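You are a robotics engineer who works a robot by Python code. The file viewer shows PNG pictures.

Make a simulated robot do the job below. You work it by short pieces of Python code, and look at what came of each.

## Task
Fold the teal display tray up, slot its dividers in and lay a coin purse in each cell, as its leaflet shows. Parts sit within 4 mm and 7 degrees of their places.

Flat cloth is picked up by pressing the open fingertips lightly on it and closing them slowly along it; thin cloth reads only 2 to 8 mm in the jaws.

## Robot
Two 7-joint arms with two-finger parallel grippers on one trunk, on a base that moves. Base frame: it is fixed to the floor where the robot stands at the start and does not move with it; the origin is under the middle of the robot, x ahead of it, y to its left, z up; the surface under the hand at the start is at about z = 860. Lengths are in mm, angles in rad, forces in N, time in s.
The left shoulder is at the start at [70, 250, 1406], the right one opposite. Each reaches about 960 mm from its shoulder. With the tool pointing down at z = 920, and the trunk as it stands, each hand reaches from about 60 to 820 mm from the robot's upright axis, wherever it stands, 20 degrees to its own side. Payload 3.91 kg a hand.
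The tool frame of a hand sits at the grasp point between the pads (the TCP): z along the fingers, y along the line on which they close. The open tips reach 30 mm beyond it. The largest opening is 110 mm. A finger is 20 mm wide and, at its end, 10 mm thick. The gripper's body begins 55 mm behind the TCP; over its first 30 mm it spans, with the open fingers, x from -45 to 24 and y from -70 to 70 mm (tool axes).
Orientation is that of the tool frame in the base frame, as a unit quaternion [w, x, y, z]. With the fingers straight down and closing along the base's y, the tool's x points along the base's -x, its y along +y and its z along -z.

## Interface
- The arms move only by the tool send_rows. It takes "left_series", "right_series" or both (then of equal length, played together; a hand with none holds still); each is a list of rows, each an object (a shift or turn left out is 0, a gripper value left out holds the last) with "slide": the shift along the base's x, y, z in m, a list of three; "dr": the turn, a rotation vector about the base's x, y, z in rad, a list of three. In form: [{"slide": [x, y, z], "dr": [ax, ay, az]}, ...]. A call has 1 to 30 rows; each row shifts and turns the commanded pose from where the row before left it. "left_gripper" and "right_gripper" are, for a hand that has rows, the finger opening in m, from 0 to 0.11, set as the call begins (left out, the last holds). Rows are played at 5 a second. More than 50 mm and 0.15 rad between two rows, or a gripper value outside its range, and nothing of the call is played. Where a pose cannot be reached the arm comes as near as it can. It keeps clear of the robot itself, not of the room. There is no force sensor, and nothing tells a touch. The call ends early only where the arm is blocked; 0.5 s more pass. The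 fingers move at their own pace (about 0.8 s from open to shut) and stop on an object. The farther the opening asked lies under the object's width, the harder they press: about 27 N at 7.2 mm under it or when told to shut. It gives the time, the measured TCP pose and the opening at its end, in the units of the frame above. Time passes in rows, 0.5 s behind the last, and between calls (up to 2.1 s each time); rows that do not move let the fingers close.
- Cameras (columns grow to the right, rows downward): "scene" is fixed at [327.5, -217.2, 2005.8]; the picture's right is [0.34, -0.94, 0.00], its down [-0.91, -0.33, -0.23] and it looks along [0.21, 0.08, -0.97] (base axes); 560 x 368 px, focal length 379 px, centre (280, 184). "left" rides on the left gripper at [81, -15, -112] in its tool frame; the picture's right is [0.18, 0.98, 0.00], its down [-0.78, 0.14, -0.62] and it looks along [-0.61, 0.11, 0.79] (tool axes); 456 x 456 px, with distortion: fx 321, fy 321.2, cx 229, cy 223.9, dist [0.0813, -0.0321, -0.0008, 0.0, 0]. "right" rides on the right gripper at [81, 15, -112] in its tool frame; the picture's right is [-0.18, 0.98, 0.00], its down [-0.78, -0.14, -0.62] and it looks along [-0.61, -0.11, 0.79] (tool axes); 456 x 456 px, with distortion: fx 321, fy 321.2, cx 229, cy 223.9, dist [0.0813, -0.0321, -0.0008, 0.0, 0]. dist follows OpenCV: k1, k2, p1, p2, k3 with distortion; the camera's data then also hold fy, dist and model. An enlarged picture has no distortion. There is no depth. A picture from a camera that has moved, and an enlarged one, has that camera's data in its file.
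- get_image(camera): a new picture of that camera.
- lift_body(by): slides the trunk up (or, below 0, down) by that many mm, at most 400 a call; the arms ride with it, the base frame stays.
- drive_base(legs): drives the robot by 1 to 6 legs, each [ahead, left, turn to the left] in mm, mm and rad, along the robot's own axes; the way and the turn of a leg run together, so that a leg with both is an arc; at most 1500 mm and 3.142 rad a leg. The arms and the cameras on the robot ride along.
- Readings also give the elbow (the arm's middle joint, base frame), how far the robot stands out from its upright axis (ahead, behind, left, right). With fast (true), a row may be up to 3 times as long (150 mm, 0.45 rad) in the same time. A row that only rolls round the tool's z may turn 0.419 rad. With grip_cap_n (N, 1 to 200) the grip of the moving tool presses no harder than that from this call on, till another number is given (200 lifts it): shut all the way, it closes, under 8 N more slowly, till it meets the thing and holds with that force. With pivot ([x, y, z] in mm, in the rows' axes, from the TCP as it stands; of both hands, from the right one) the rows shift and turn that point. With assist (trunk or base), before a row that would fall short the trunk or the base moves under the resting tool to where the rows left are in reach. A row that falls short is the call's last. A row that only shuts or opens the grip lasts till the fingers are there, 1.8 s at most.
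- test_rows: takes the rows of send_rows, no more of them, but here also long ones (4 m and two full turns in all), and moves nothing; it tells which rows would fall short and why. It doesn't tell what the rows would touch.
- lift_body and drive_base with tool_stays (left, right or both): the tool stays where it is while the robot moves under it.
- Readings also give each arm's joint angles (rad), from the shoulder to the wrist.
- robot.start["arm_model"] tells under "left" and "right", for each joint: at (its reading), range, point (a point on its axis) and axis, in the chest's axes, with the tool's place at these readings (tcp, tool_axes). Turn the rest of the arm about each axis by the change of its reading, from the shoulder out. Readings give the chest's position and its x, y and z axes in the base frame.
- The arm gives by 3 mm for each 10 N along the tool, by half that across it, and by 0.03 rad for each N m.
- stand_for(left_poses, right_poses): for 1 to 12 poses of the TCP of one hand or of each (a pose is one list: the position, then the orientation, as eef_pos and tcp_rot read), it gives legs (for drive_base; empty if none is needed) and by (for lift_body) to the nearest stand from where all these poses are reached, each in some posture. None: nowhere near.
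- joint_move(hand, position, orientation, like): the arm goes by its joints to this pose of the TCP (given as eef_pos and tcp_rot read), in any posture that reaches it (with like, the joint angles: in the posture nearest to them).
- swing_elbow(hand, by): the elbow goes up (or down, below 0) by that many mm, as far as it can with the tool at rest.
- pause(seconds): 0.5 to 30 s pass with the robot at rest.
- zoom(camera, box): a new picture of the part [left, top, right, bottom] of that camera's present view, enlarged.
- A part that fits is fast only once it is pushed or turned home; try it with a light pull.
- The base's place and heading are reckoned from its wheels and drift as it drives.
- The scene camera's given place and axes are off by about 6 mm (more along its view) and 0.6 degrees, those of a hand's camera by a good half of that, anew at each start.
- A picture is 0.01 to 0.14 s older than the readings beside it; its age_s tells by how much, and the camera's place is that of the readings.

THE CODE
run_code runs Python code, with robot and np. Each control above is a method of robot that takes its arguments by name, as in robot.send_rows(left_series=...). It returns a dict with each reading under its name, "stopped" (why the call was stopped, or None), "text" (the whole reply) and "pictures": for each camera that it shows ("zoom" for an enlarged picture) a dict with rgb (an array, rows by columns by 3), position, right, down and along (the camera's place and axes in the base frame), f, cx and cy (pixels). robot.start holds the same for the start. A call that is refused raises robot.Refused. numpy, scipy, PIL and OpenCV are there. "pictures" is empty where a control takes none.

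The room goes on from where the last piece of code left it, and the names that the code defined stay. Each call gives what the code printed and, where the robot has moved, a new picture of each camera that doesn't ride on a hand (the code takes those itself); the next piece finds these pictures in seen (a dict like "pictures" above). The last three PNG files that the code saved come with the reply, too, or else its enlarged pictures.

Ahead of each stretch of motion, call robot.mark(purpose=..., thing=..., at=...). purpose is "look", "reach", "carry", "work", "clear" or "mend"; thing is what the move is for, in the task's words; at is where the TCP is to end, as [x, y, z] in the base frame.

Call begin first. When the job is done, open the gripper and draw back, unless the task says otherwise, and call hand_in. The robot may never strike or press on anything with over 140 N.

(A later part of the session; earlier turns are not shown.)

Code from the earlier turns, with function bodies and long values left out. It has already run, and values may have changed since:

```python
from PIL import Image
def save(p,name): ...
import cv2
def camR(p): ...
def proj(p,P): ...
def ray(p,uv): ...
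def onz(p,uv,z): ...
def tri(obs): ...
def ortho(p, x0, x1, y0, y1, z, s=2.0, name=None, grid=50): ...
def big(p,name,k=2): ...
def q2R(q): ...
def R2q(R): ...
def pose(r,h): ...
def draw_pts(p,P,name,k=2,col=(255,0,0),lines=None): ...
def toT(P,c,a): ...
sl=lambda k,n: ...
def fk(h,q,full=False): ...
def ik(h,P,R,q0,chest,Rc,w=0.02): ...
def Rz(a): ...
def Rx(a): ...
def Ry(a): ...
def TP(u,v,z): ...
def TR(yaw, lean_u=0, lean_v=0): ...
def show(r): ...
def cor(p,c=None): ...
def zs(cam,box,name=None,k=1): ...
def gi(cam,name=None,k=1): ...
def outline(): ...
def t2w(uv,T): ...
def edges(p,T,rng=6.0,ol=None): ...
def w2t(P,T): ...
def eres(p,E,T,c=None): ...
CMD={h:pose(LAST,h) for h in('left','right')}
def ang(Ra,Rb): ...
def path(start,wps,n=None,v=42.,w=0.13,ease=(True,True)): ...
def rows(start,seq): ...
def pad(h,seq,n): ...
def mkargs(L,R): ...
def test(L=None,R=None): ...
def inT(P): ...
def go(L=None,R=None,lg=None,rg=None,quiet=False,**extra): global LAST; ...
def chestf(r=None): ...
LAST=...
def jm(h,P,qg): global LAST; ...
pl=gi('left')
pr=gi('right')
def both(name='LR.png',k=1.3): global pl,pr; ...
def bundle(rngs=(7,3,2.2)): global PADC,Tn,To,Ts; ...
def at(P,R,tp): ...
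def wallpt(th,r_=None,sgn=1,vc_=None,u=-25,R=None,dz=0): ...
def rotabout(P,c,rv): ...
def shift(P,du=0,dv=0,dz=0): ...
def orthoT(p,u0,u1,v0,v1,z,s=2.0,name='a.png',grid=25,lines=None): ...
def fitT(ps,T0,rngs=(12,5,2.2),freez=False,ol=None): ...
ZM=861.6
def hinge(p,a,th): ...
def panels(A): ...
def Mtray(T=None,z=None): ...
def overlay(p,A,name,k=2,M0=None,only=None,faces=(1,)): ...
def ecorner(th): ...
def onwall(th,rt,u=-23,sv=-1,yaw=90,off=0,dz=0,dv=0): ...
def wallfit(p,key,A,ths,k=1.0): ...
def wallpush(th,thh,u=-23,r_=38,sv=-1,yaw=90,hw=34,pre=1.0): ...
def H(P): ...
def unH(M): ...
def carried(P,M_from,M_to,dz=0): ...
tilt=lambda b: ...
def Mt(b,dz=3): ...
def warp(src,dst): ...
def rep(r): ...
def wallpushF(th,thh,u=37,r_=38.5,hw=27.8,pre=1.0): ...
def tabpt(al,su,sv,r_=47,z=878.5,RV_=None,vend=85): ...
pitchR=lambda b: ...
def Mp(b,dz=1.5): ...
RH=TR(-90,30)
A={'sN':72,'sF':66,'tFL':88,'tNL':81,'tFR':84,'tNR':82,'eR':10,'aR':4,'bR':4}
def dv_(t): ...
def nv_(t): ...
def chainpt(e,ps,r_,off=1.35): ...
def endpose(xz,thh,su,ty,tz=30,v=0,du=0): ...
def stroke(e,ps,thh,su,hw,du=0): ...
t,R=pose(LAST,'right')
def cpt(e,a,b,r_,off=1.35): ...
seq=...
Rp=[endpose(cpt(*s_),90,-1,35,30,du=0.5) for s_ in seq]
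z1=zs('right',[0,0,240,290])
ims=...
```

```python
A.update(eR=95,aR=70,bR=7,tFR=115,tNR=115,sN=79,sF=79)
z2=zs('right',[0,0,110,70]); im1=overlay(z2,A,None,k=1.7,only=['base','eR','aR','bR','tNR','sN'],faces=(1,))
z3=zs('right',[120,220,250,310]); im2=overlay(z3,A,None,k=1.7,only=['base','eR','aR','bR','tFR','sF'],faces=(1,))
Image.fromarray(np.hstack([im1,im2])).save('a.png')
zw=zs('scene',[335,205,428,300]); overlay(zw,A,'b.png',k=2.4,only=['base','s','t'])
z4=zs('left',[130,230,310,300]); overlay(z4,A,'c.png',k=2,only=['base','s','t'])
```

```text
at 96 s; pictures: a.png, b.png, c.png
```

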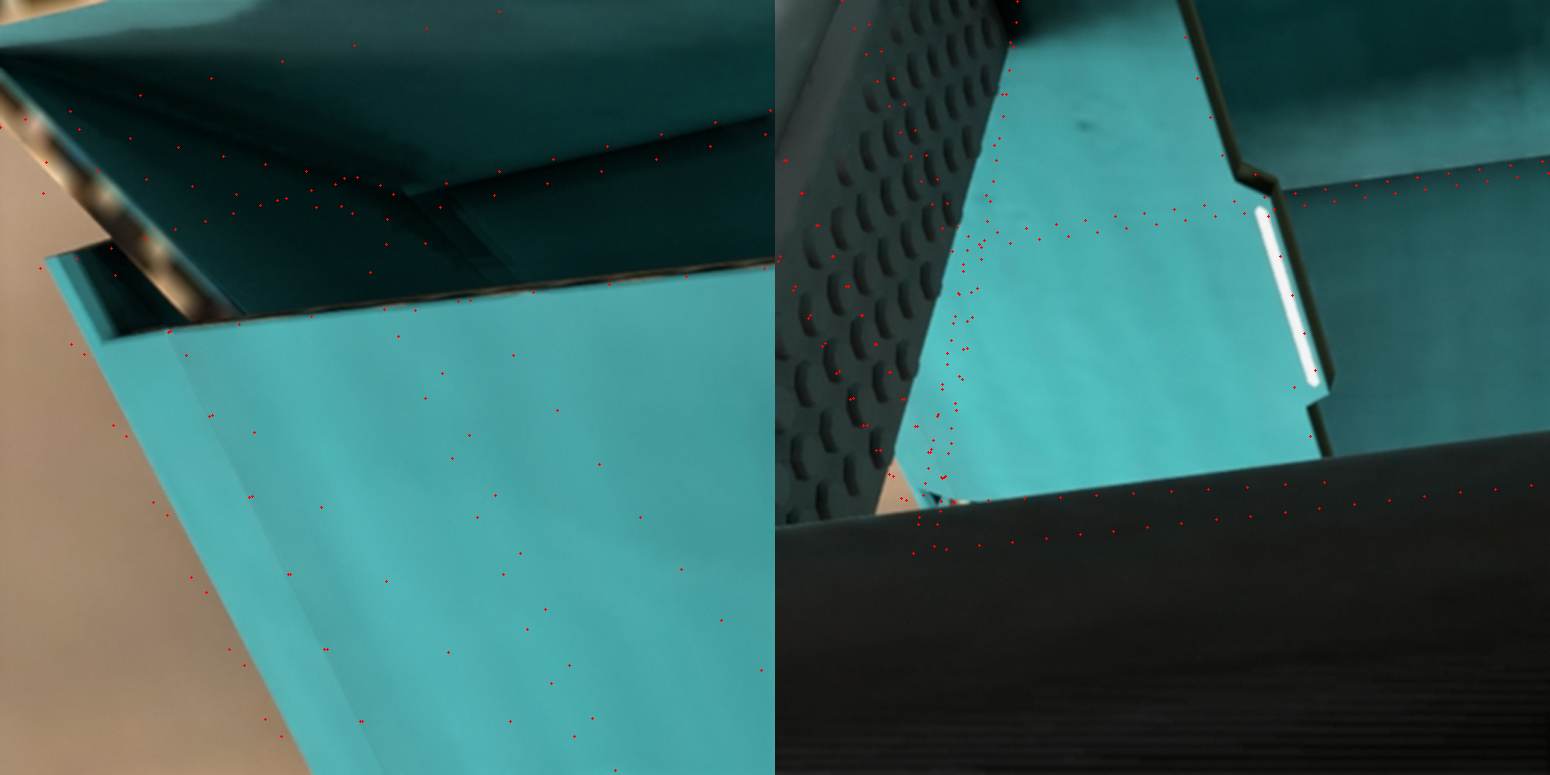

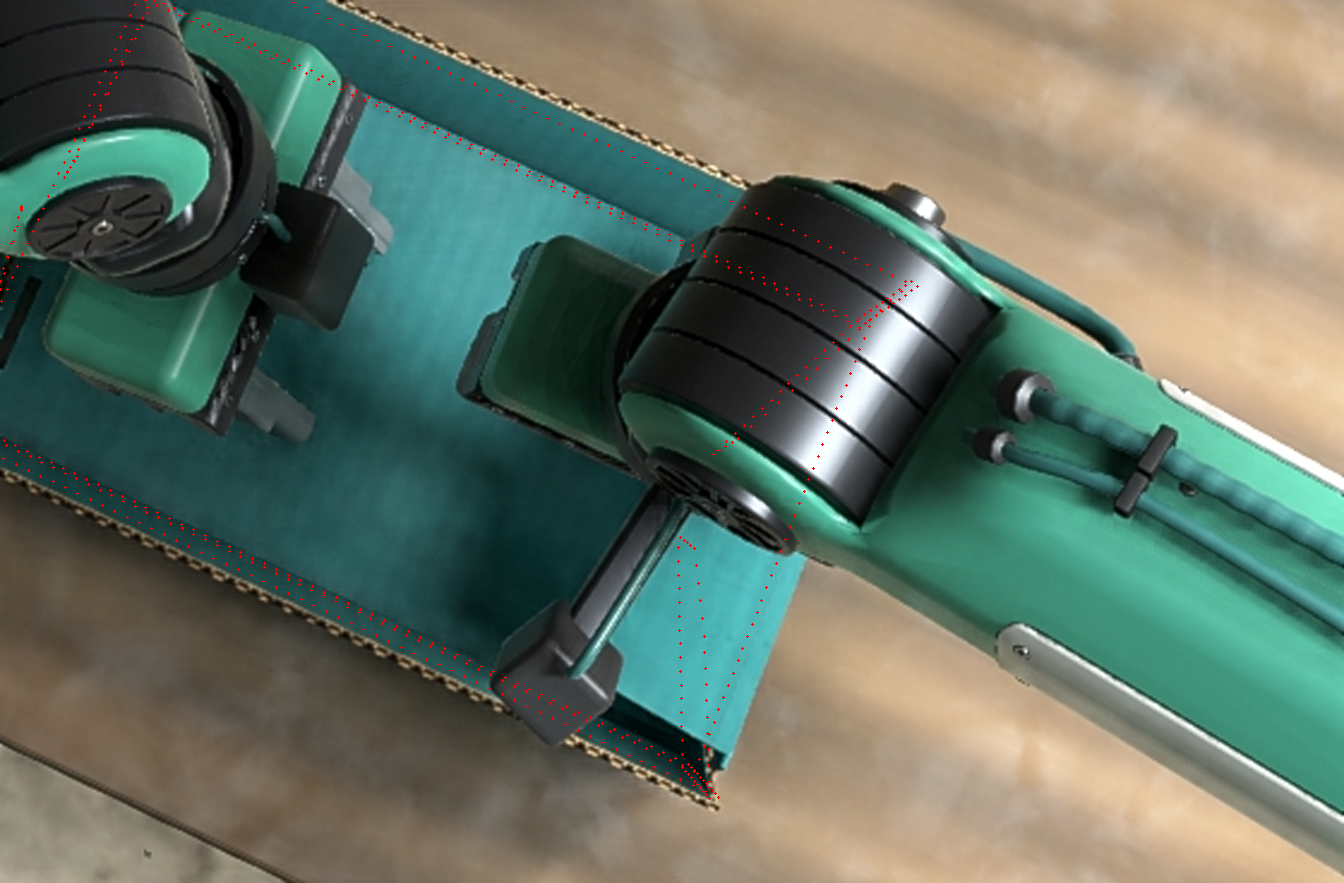

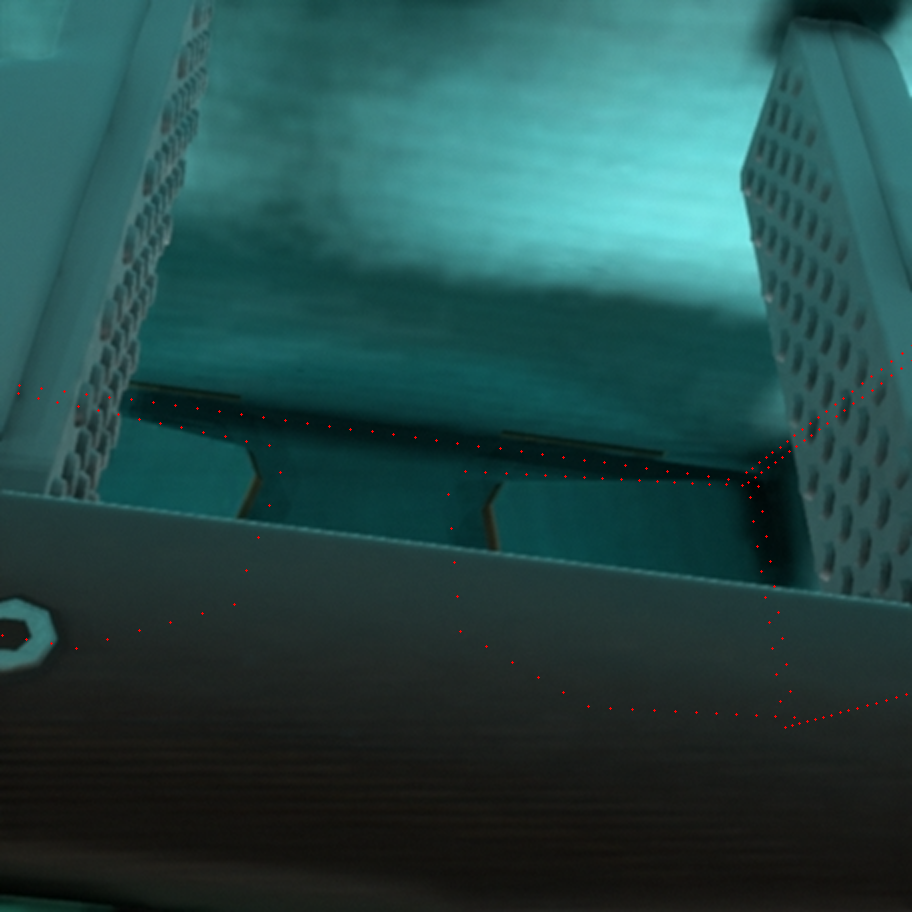

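```python
DUR=4.0
Rp=[endpose(cpt(*s_),90,-1,35,30,du=DUR) for s_ in((88,70,7,35),(78,55,6,35),(62,42,5,36),(48,32,4,37),(40,26,4,38))]
Lp=[CMD['left']]*3+[(TP(51,-2,897),RH),(TP(56,-1,918),RH)]
Lpre=(TP(130,0,962),TR(-90))
L2=path(Lp[-1],[(TP(82,0,958),TR(-90,18)),Lpre],v=30,ease=(False,True))
r=test(Lp+L2,Rp)
robot.mark(purpose='mend',thing='left corner tabs of the teal display tray, to hold both long walls upright',at=[float(x) for x in TP(130,0,932)])
r=go(Lp,Rp,quiet=True)
r=go(L2,None,lg=98); both()
A.update(eR=47,aR=33,bR=4,tFR=88,tNR=86,sN=72,sF=67)
overlay(pl,A,'a.png',k=2,only=['base','s','t'])
overlay(pr,A,'b.png',k=2)
```

```text
10 rows: every row is in reach
left uvz [130.16   1.46 962.4 ] err uvz [0.16 1.46 0.4 ] rot err deg(u,v,z) [ 0.08 -0.08  0.03] open 98.0 q [ 0.93  0.57 -1.4   1.74  1.01 -1.47 -0.44]
right uvz [-144.1     0.01  965.3 ] err uvz [-0.14  0.01  0.19] rot err deg(u,v,z) [-0.12 -0.11  0.12] open 70.5 q [ 1.31  0.62 -1.91  1.78  1.23 -1.15  1.28]
t 99.9 stopped None chest [-21.3, -343.0, 1405.5] [-26.5, -343.4, -0.084]
cam-tcp diff (base) [-0.13 -0.03 -1.6 ] [-0.6   0.47 -0.4 ]
at 100 s; pictures: scene, LR.png, a.png, b.png
```

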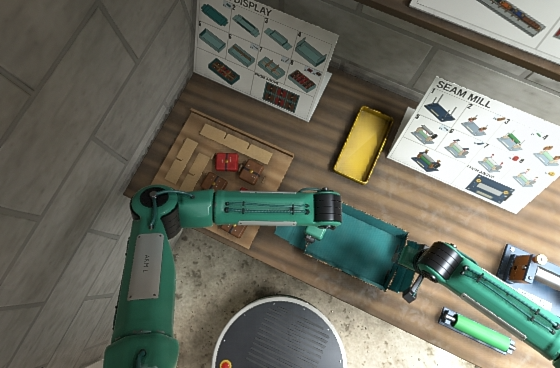

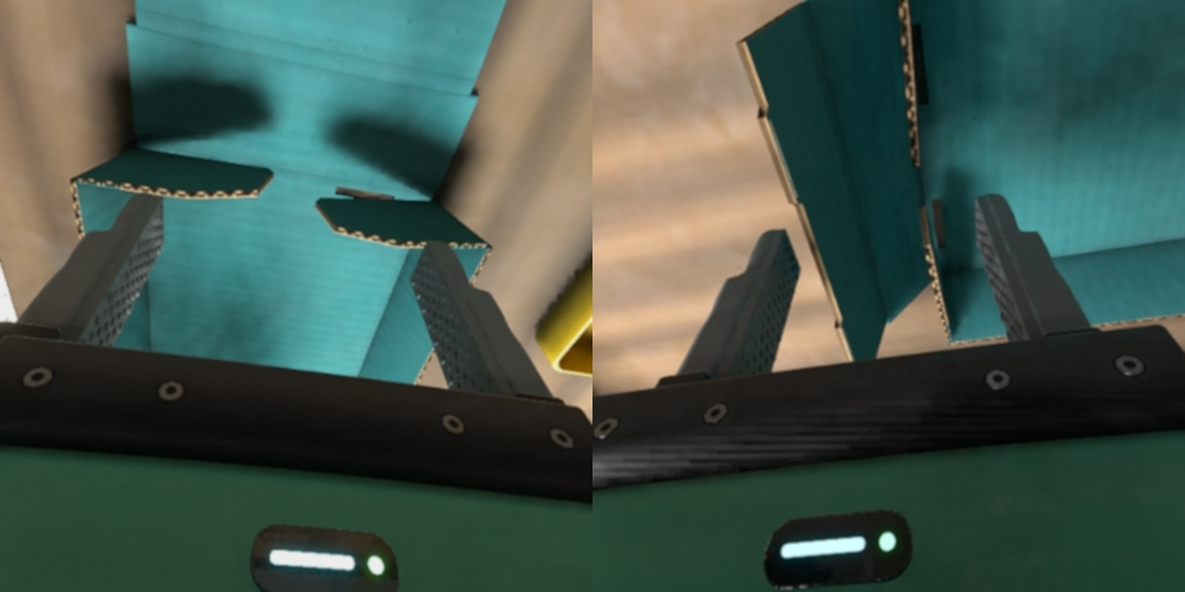

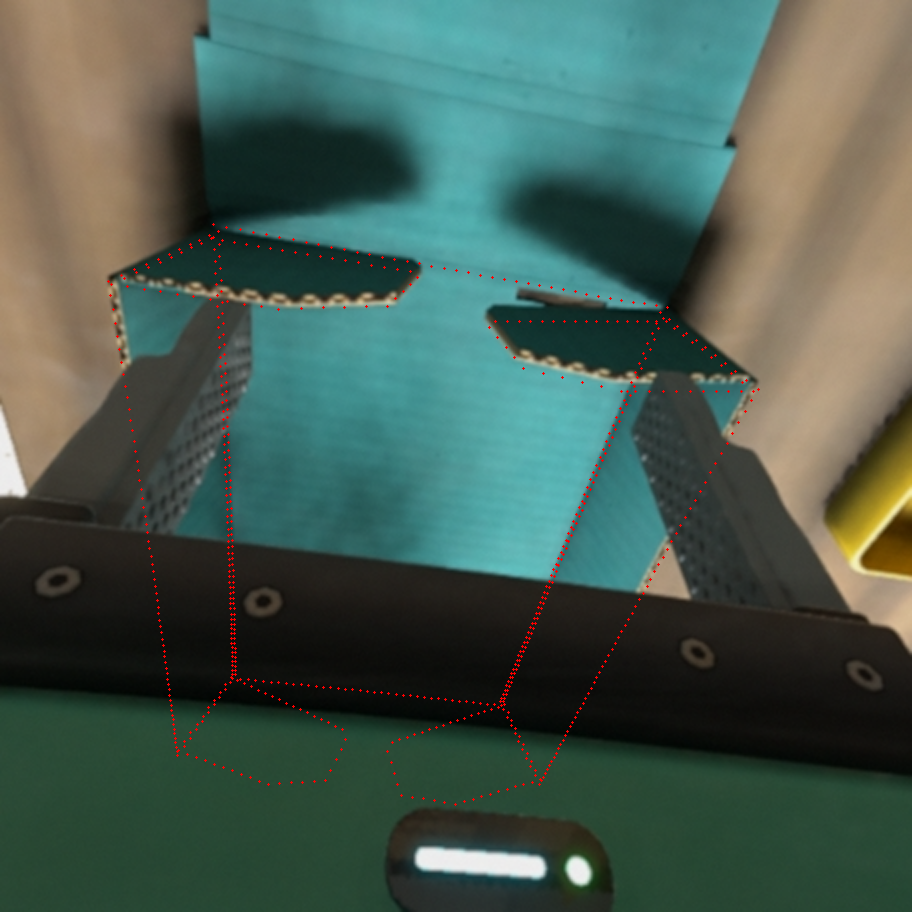

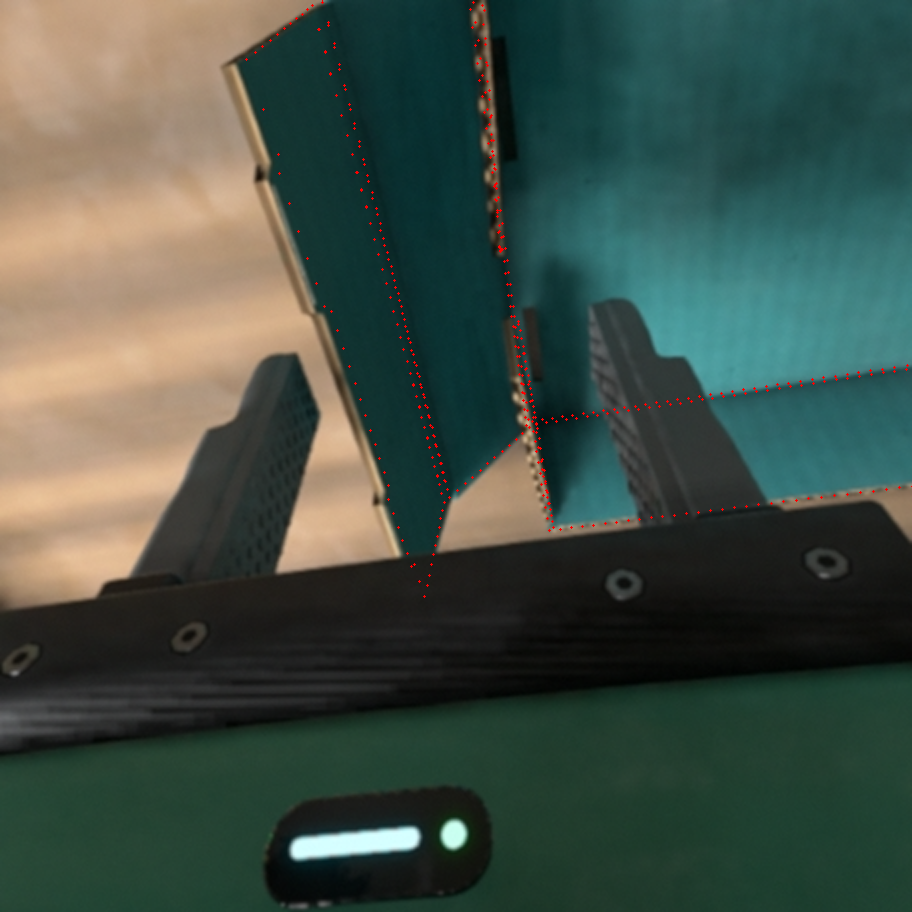

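```python
DUR=1.0
RV=TR(-90); Lz=lambda z:(TP(130.5,-0.5,z+30),RV)
robot.mark(purpose='work',thing='press the left corner tabs down to stand both long walls of the teal display tray upright',at=[float(x) for x in Lz(897.5)[0]])
r=go([Lz(923),Lz(916.5)],None,quiet=True)
r=go([Lz(910)],None,lg=82)
both('a.png')
```

```text
left uvz [131.08   0.56 943.3 ] err uvz [0.58 1.06 3.3 ] rot err deg(u,v,z) [-0.17 -0.15 -0.13] open 81.1 q [ 0.9   0.56 -1.41  1.7   0.99 -1.44 -0.45]
right uvz [-144.25   -0.48  965.3 ] err uvz [-0.29 -0.48  0.19] rot err deg(u,v,z) [-0.12 -0.11  0.12] open 70.5 q [ 1.31  0.62 -1.91  1.77  1.23 -1.15  1.28]
t 101.2 stopped None chest [-22.8, -342.6, 1405.6] [-26.5, -343.4, -0.084]
cam-tcp diff (base) [ 1.2  -0.83 -0.54] [-0.6   0.47 -0.5 ]
at 101 s; pictures: scene, a.png
```

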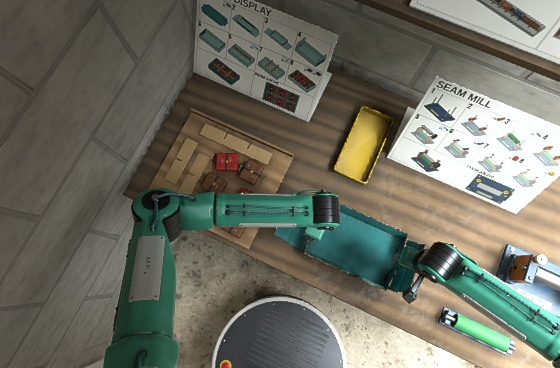

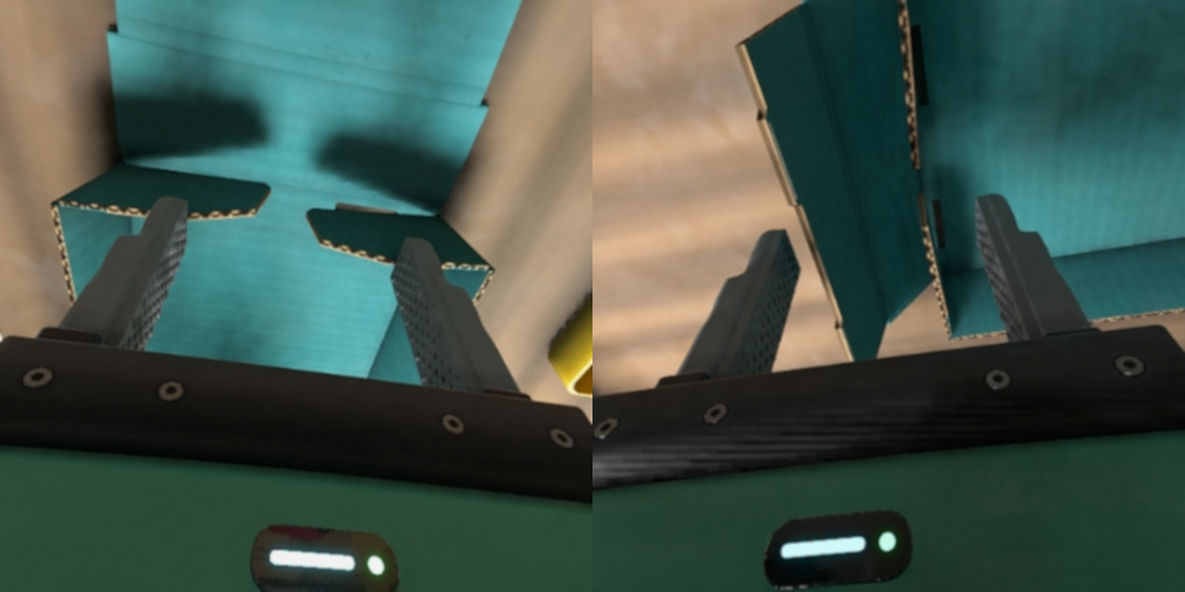

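```python
r=go([Lz(905.5)],None,lg=68,quiet=True)
r=go([Lz(898)],None,lg=54)
both()
A.update(sN=90,sF=90)
overlay(pl,A,'a.png',k=2,only=['base','s','t'])
overlay(pr,A,'b.png',k=2)
```

```text
left uvz [130.33   0.13 935.2 ] err uvz [-0.17  0.63  7.2 ] rot err deg(u,v,z) [-0.23  0.25 -0.06] open 52.3 q [ 0.9   0.55 -1.41  1.68  0.97 -1.43 -0.46]
right uvz [-144.14   -1.4   963.7 ] err uvz [-0.18 -1.4  -1.41] rot err deg(u,v,z) [-0.23 -0.1   0.12] open 70.5 q [ 1.31  0.62 -1.91  1.77  1.23 -1.15  1.28]
t 102.5 stopped None chest [-24.1, -343.4, 1405.4] [-26.6, -343.4, -0.084]
cam-tcp diff (base) [ 1.41  0.67 -2.1 ] [2.02 0.86 0.46]
at 103 s; pictures: scene, LR.png, a.png, b.png
```

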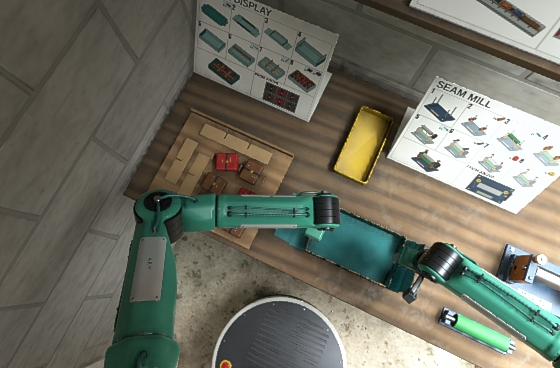

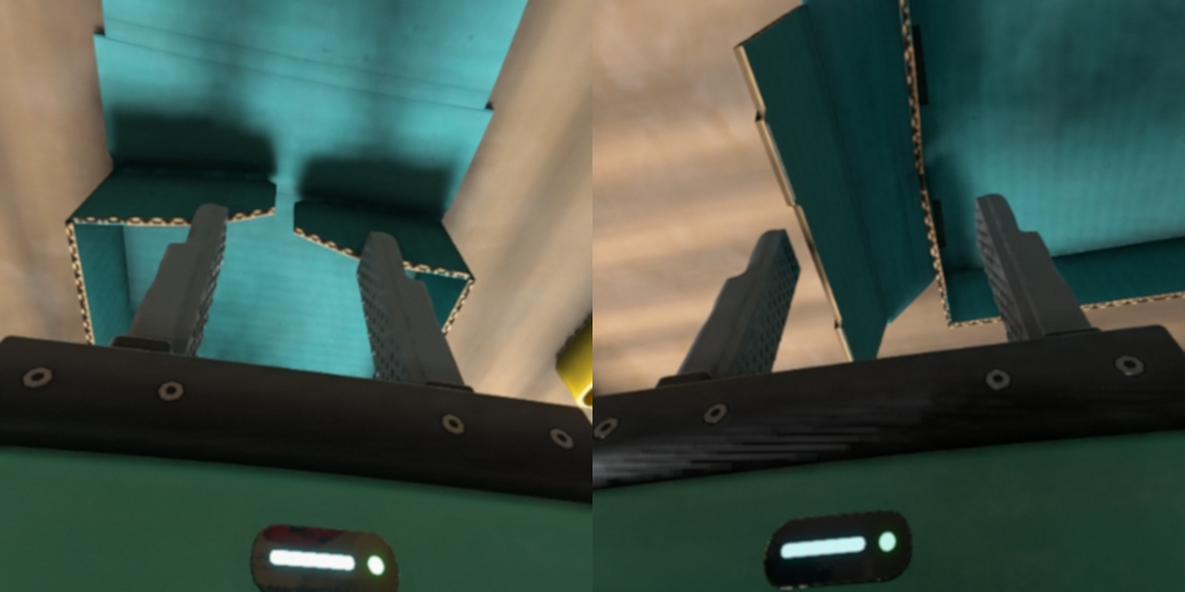

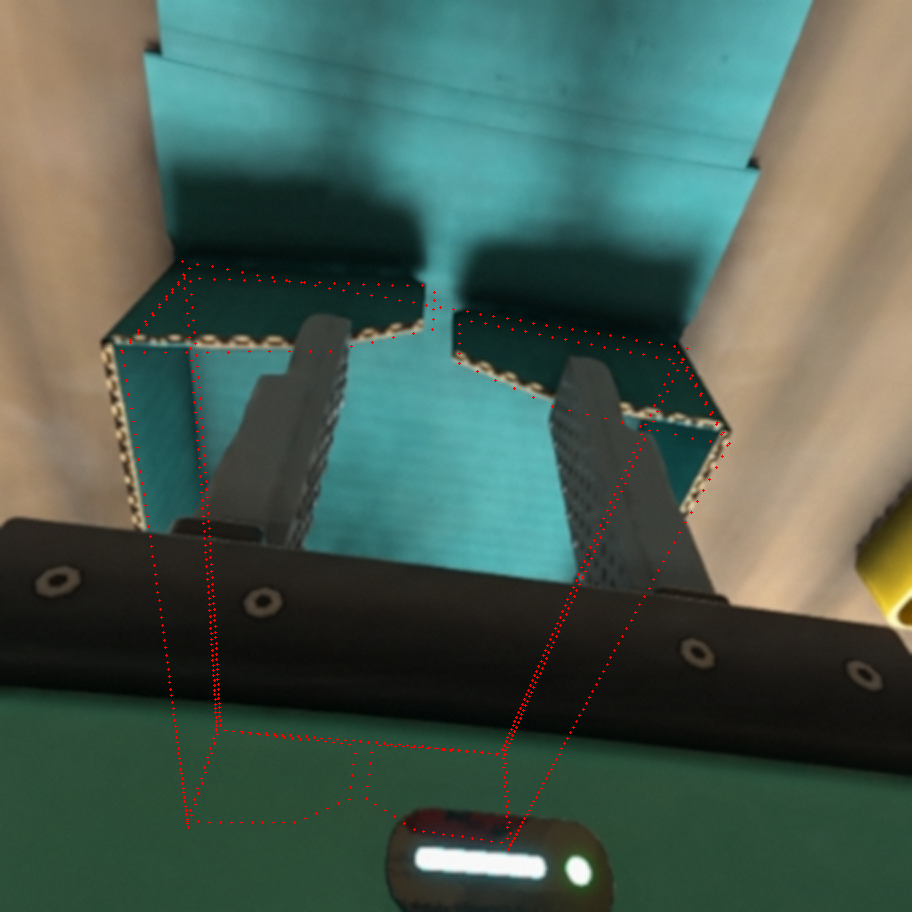

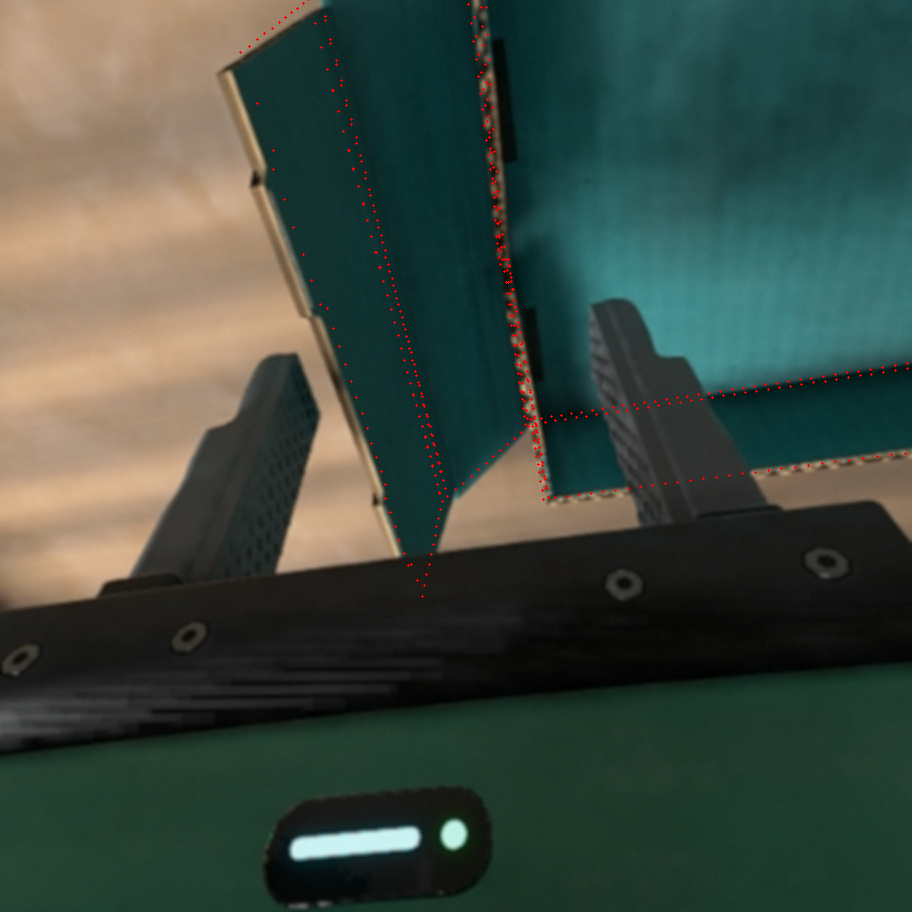

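```python
HW=12
seq=[(58,37,5,39),(70,44,6,39),(80,52,6,39),(86,62,7,39),(88,73,7,39),(89,84,7,39),(89,92,7,39)]
Rp=[endpose(cpt(*s_),90,-1,HW,30,du=DUR) for s_ in seq]
print(inT(CMD['right'][0]),np.array([inT(p) for p,R in Rp]))
robot.mark(purpose='work',thing='roll the right end flap of the teal display tray over its tabs',at=[float(x) for x in Rp[-1][0]])
r=go(None,Rp,rg=2*HW); both()
z1=zs('right',[40,0,300,290])
ims=[overlay(z1,{**A,'eR':e,'aR':a_,'bR':b_},None,k=1.2,only=['eR','aR','bR'],faces=(-1,)) for e,a_,b_ in((87,92,7),(90,88,7),(93,85,7))]
Image.fromarray(np.hstack(ims)).save('a.png')
```

```text
[-143.96    0.    965.11] [[-135.05    0.    979.22]
 [-110.6     0.    978.95]
 [ -90.66   -0.    972.6 ]
 [ -77.56    0.    962.3 ]
 [ -72.05    0.    952.64]
 [ -69.71    0.    943.12]
 [ -69.85    0.    936.68]]
left uvz [130.14   0.25 935.2 ] err uvz [-0.36  0.75  7.2 ] rot err deg(u,v,z) [-0.23  0.25 -0.06] open 52.3 q [ 0.89  0.55 -1.41  1.68  0.97 -1.43 -0.46]
right uvz [-68.8   -1.67 936.5 ] err uvz [ 1.05 -1.67 -0.18] rot err deg(u,v,z) [-0.25 -0.33  0.12] open 24.6 q [ 1.26  0.43 -1.91  1.65  1.22 -1.15  1.36]
t 104.3 stopped None chest [-24.0, -343.0, 1407.8] [-26.6, -343.4, -0.084]
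cam-tcp diff (base) [ 1.31  0.67 -2.2 ] [ 2.   -0.49  0.94]
at 104 s; pictures: scene, LR.png, a.png
```

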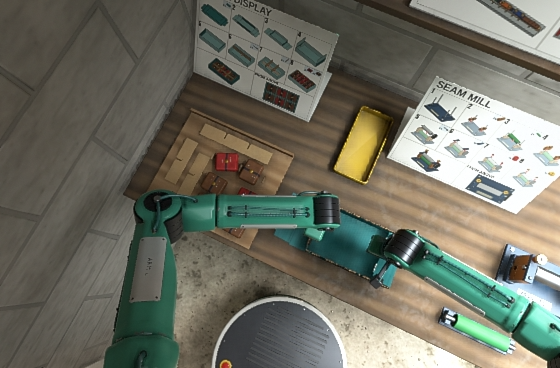

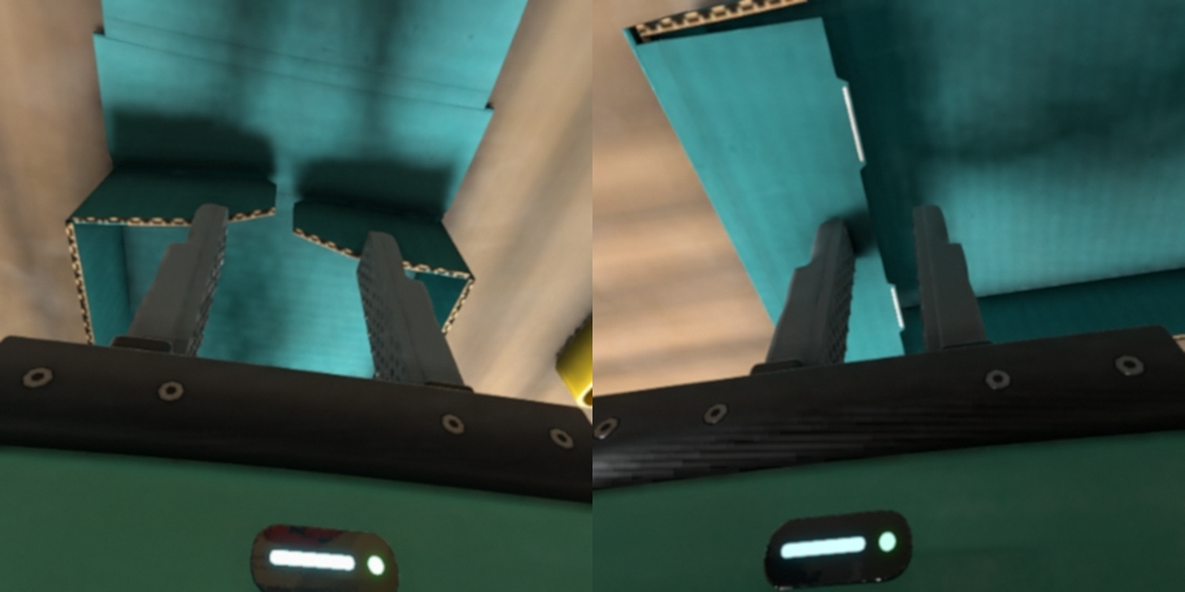

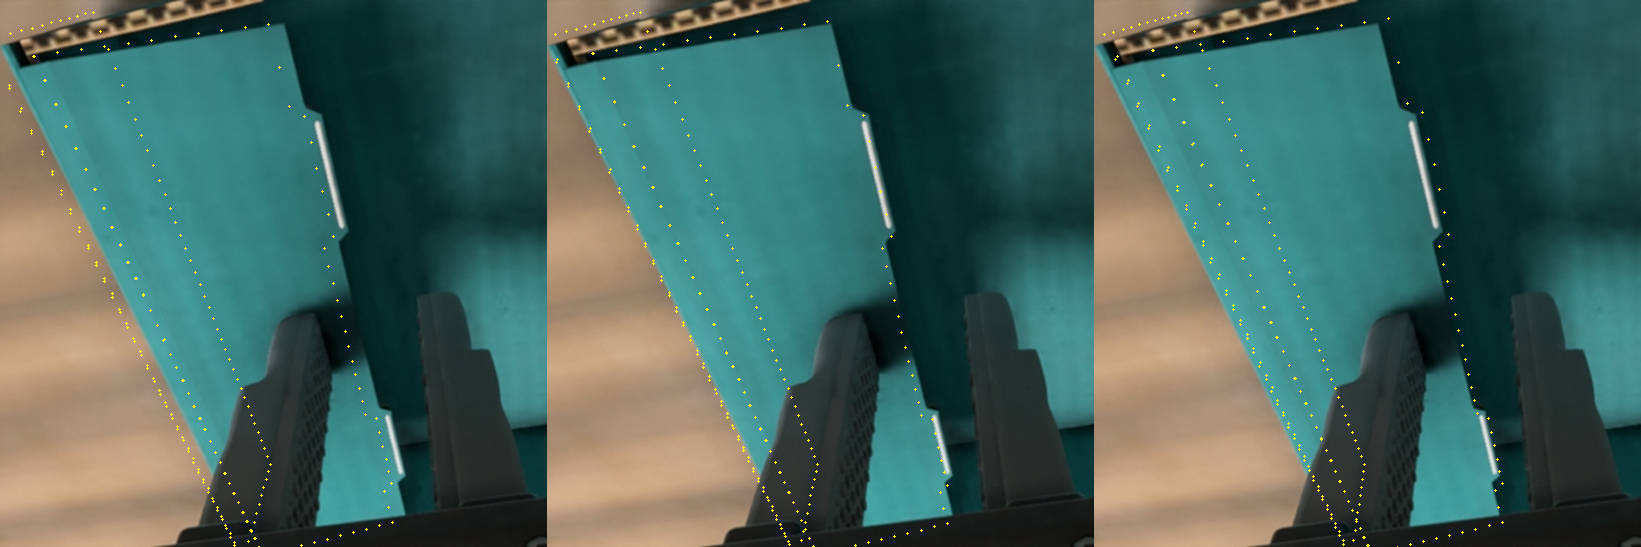

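```python
def tuck(Th,r_,lam,su,a=98,e=90,hw=None,extra=0,du=0):
    hw=HW if hw is None else hw
    c=49.3*dv_(e)+7.2*dv_(e+a)+r_*dv_(Th)+(1.35+3-extra)*nv_(Th)
    return endpose(c,90+lam,su,hw+6.5,27,du=du)
seq=[(198,32,2),(212,31.5,5),(226,31,8),(240,30,11),(252,29,13)]
Rp=[tuck(*s_,-1,du=DUR) for s_ in seq]
print(inT(CMD['right'][0]),np.array([np.r_[inT(p),inT(p+R@np.array([0,22,30]))[2]] for p,R in Rp]))
r=test(None,Rp+[tuck(272,28,13,-1,a=92,du=DUR)])
r=go(None,Rp); both()
z1=zs('right',[80,0,340,290])
ims=[overlay(z1,{**A,'eR':e,'aR':a_,'bR':b_},None,k=1.2,only=['eR','aR','bR'],faces=(-1,)) for e,a_,b_ in((88,98,55),(88,98,62),(88,110,48))]
Image.fromarray(np.hstack(ims)).save('a.png')
```

```text
[-69.85   0.   936.68] [[-68.66   0.   930.48 899.73]
 [-70.07  -0.   922.18 890.38]
 [-73.13   0.   914.78 882.01]
 [-77.79  -0.   909.07 875.42]
 [-82.67  -0.   905.81 871.63]]
6 rows: every row is in reach
left uvz [130.64   0.2  935.2 ] err uvz [0.14 0.7  7.2 ] rot err deg(u,v,z) [-0.25 -0.07 -0.29] open 52.5 q [ 0.89  0.55 -1.41  1.68  0.97 -1.42 -0.46]
right uvz [-79.38  -0.93 907.1 ] err uvz [ 3.29 -0.93  1.29] rot err deg(u,v,z) [-0.04  0.36  0.09] open 23.5 q [ 1.24  0.32 -1.98  1.54  1.19 -1.29  1.4 ]
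t 105.8 stopped None chest [-24.4, -341.2, 1408.4] [-26.5, -343.4, -0.084]
cam-tcp diff (base) [ 0.64 -0.9  -2.24] [ 1.72  1.72 -0.65]
at 106 s; pictures: scene, LR.png, a.png
```

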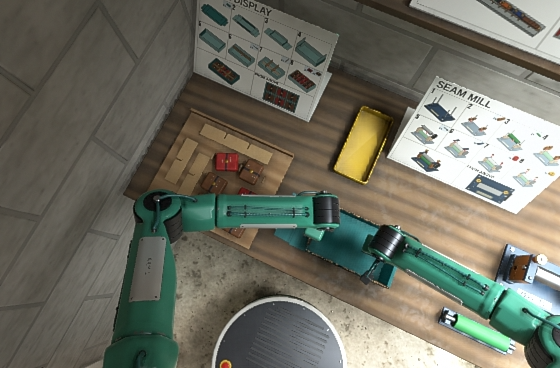

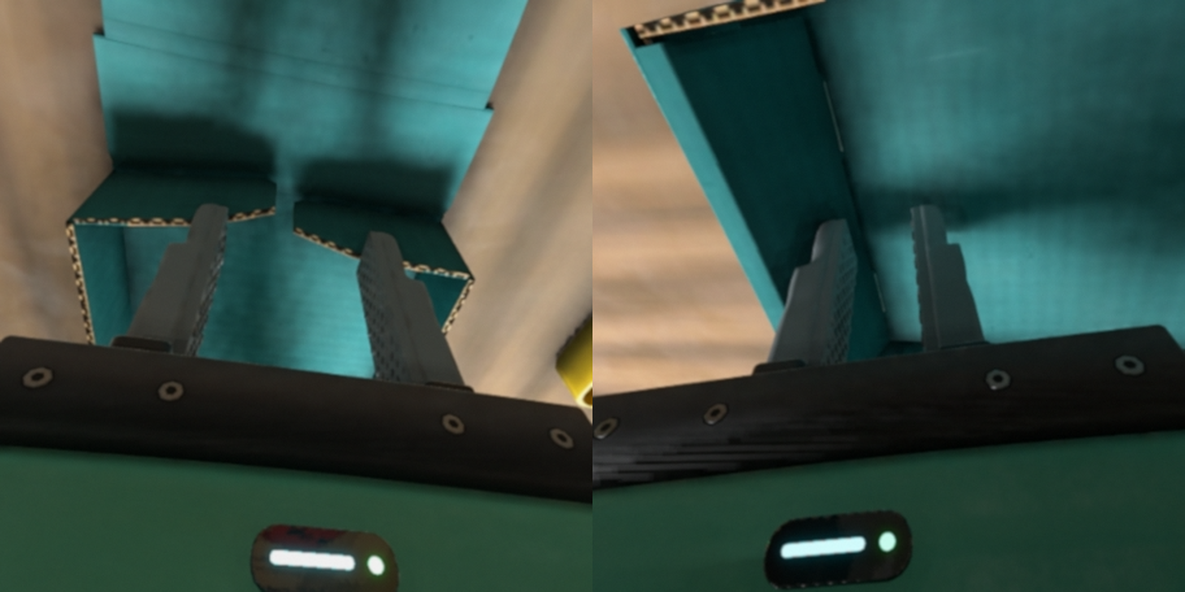

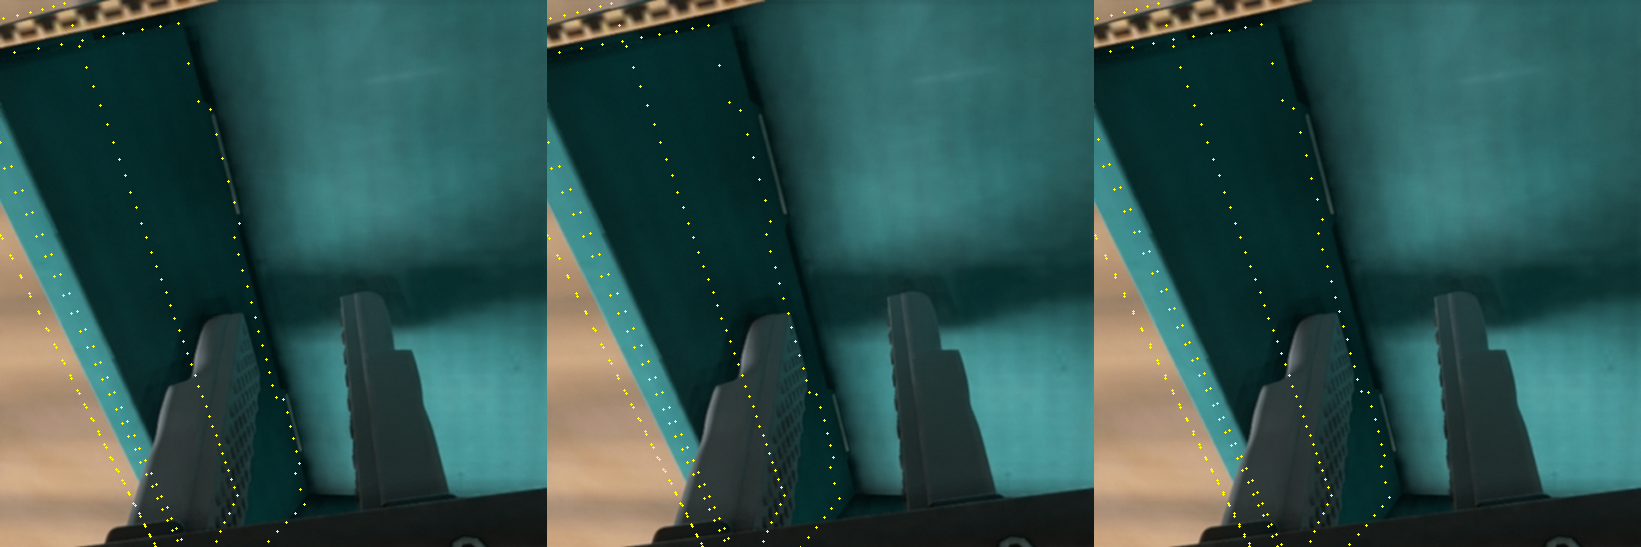

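```python
Rp=[tuck(262,28.5,13,-1,a=94,extra=1.5,du=DUR),tuck(270,28,13,-1,a=91,extra=3,du=DUR)]
r=go(None,Rp); both()
z1=zs('right',[80,0,260,180],'a.png',2)
```

```text
left uvz [131.93   1.08 933.9 ] err uvz [1.43 1.58 5.9 ] rot err deg(u,v,z) [-0.32  0.02 -0.29] open 53.6 q [ 0.89  0.55 -1.41  1.68  0.97 -1.42 -0.46]
right uvz [-88.69   0.48 906.5 ] err uvz [5.66 0.48 1.58] rot err deg(u,v,z) [-0.03  0.47  0.09] open 23.5 q [ 1.24  0.35 -1.98  1.55  1.18 -1.28  1.39]
t 106.5 stopped None chest [-24.0, -341.2, 1408.3] [-26.5, -343.4, -0.084]
cam-tcp diff (base) [ 0.51 -1.15 -0.84] [-0.37  0.83  1.96]
at 107 s; pictures: scene, LR.png, a.png
```

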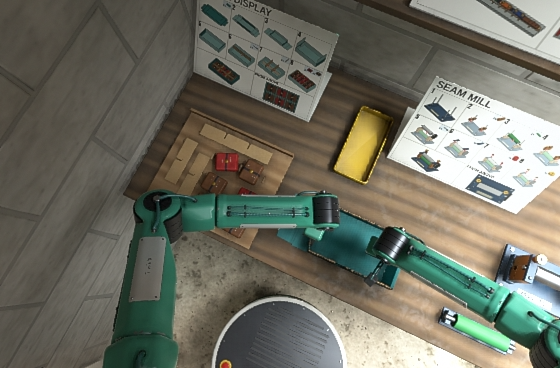

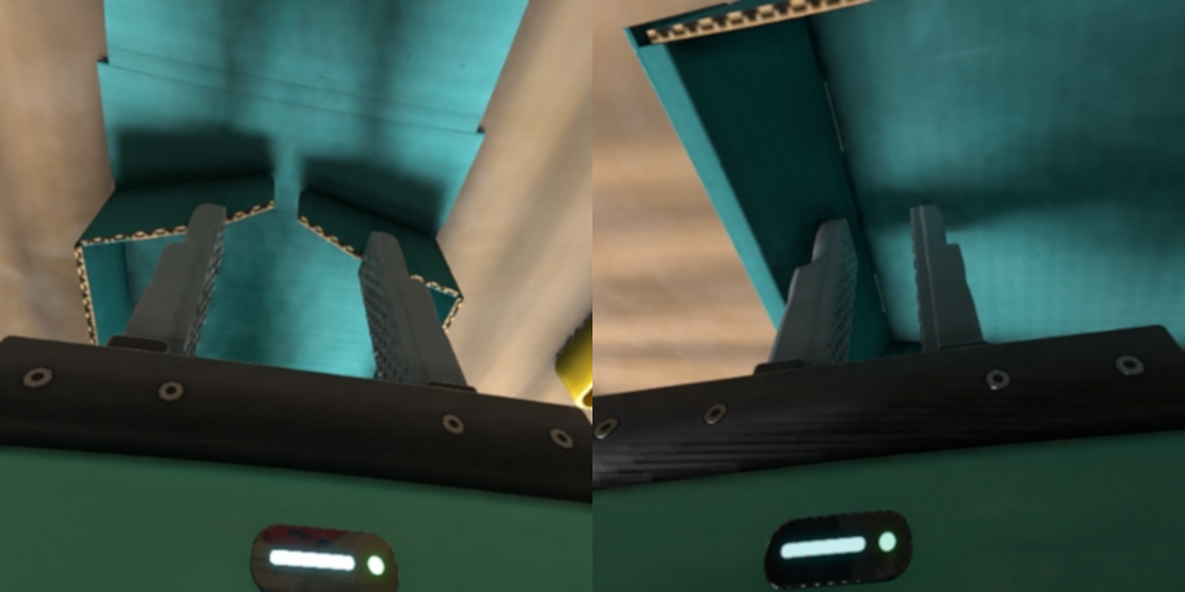

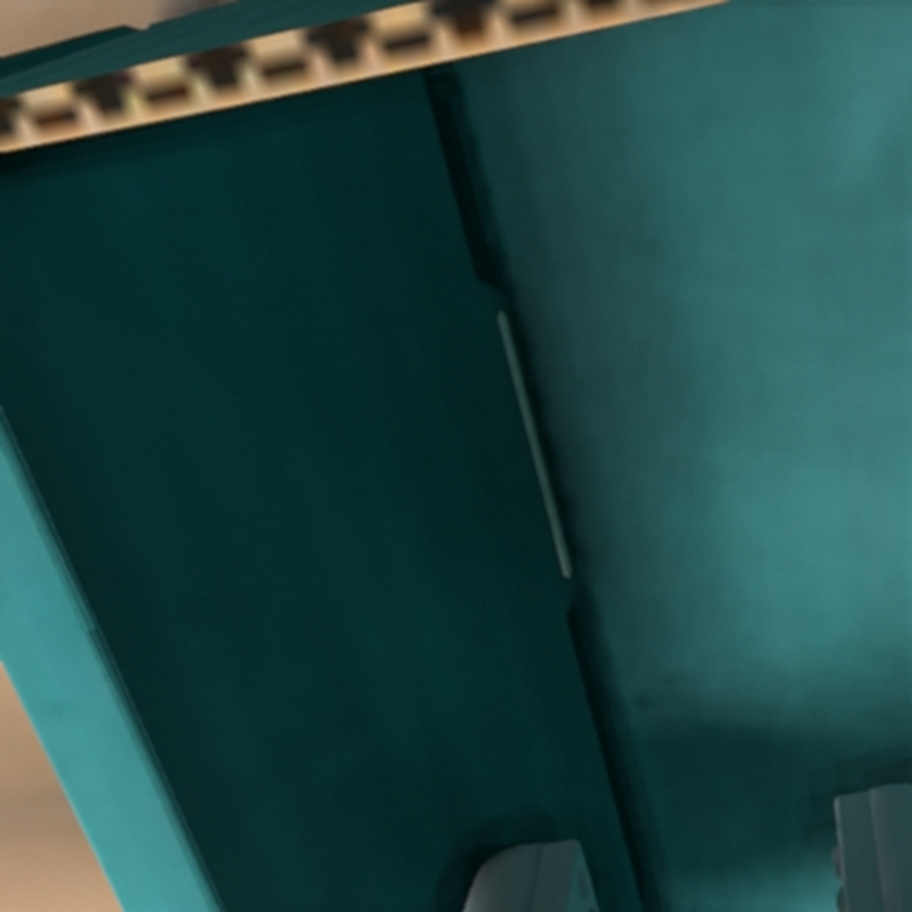

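```python
def bright(p,name,k=2,g=0.55):
    im=(np.asarray(p['rgb']).astype(float)/255)**g*255; im=cv2.resize(im.astype(np.uint8),None,fx=k,fy=k,interpolation=cv2.INTER_CUBIC); Image.fromarray(im).save(name); return im
za=zs('right',[10,0,90,80]); bright(za,'a.png',1.8)
zb_=zs('right',[130,190,260,300]); bright(zb_,'b.png',1.8)
zc=zs('scene',[355,250,425,300]); bright(zc,'c.png',2,0.7)
```

```text
at 107 s; pictures: a.png, b.png, c.png
```

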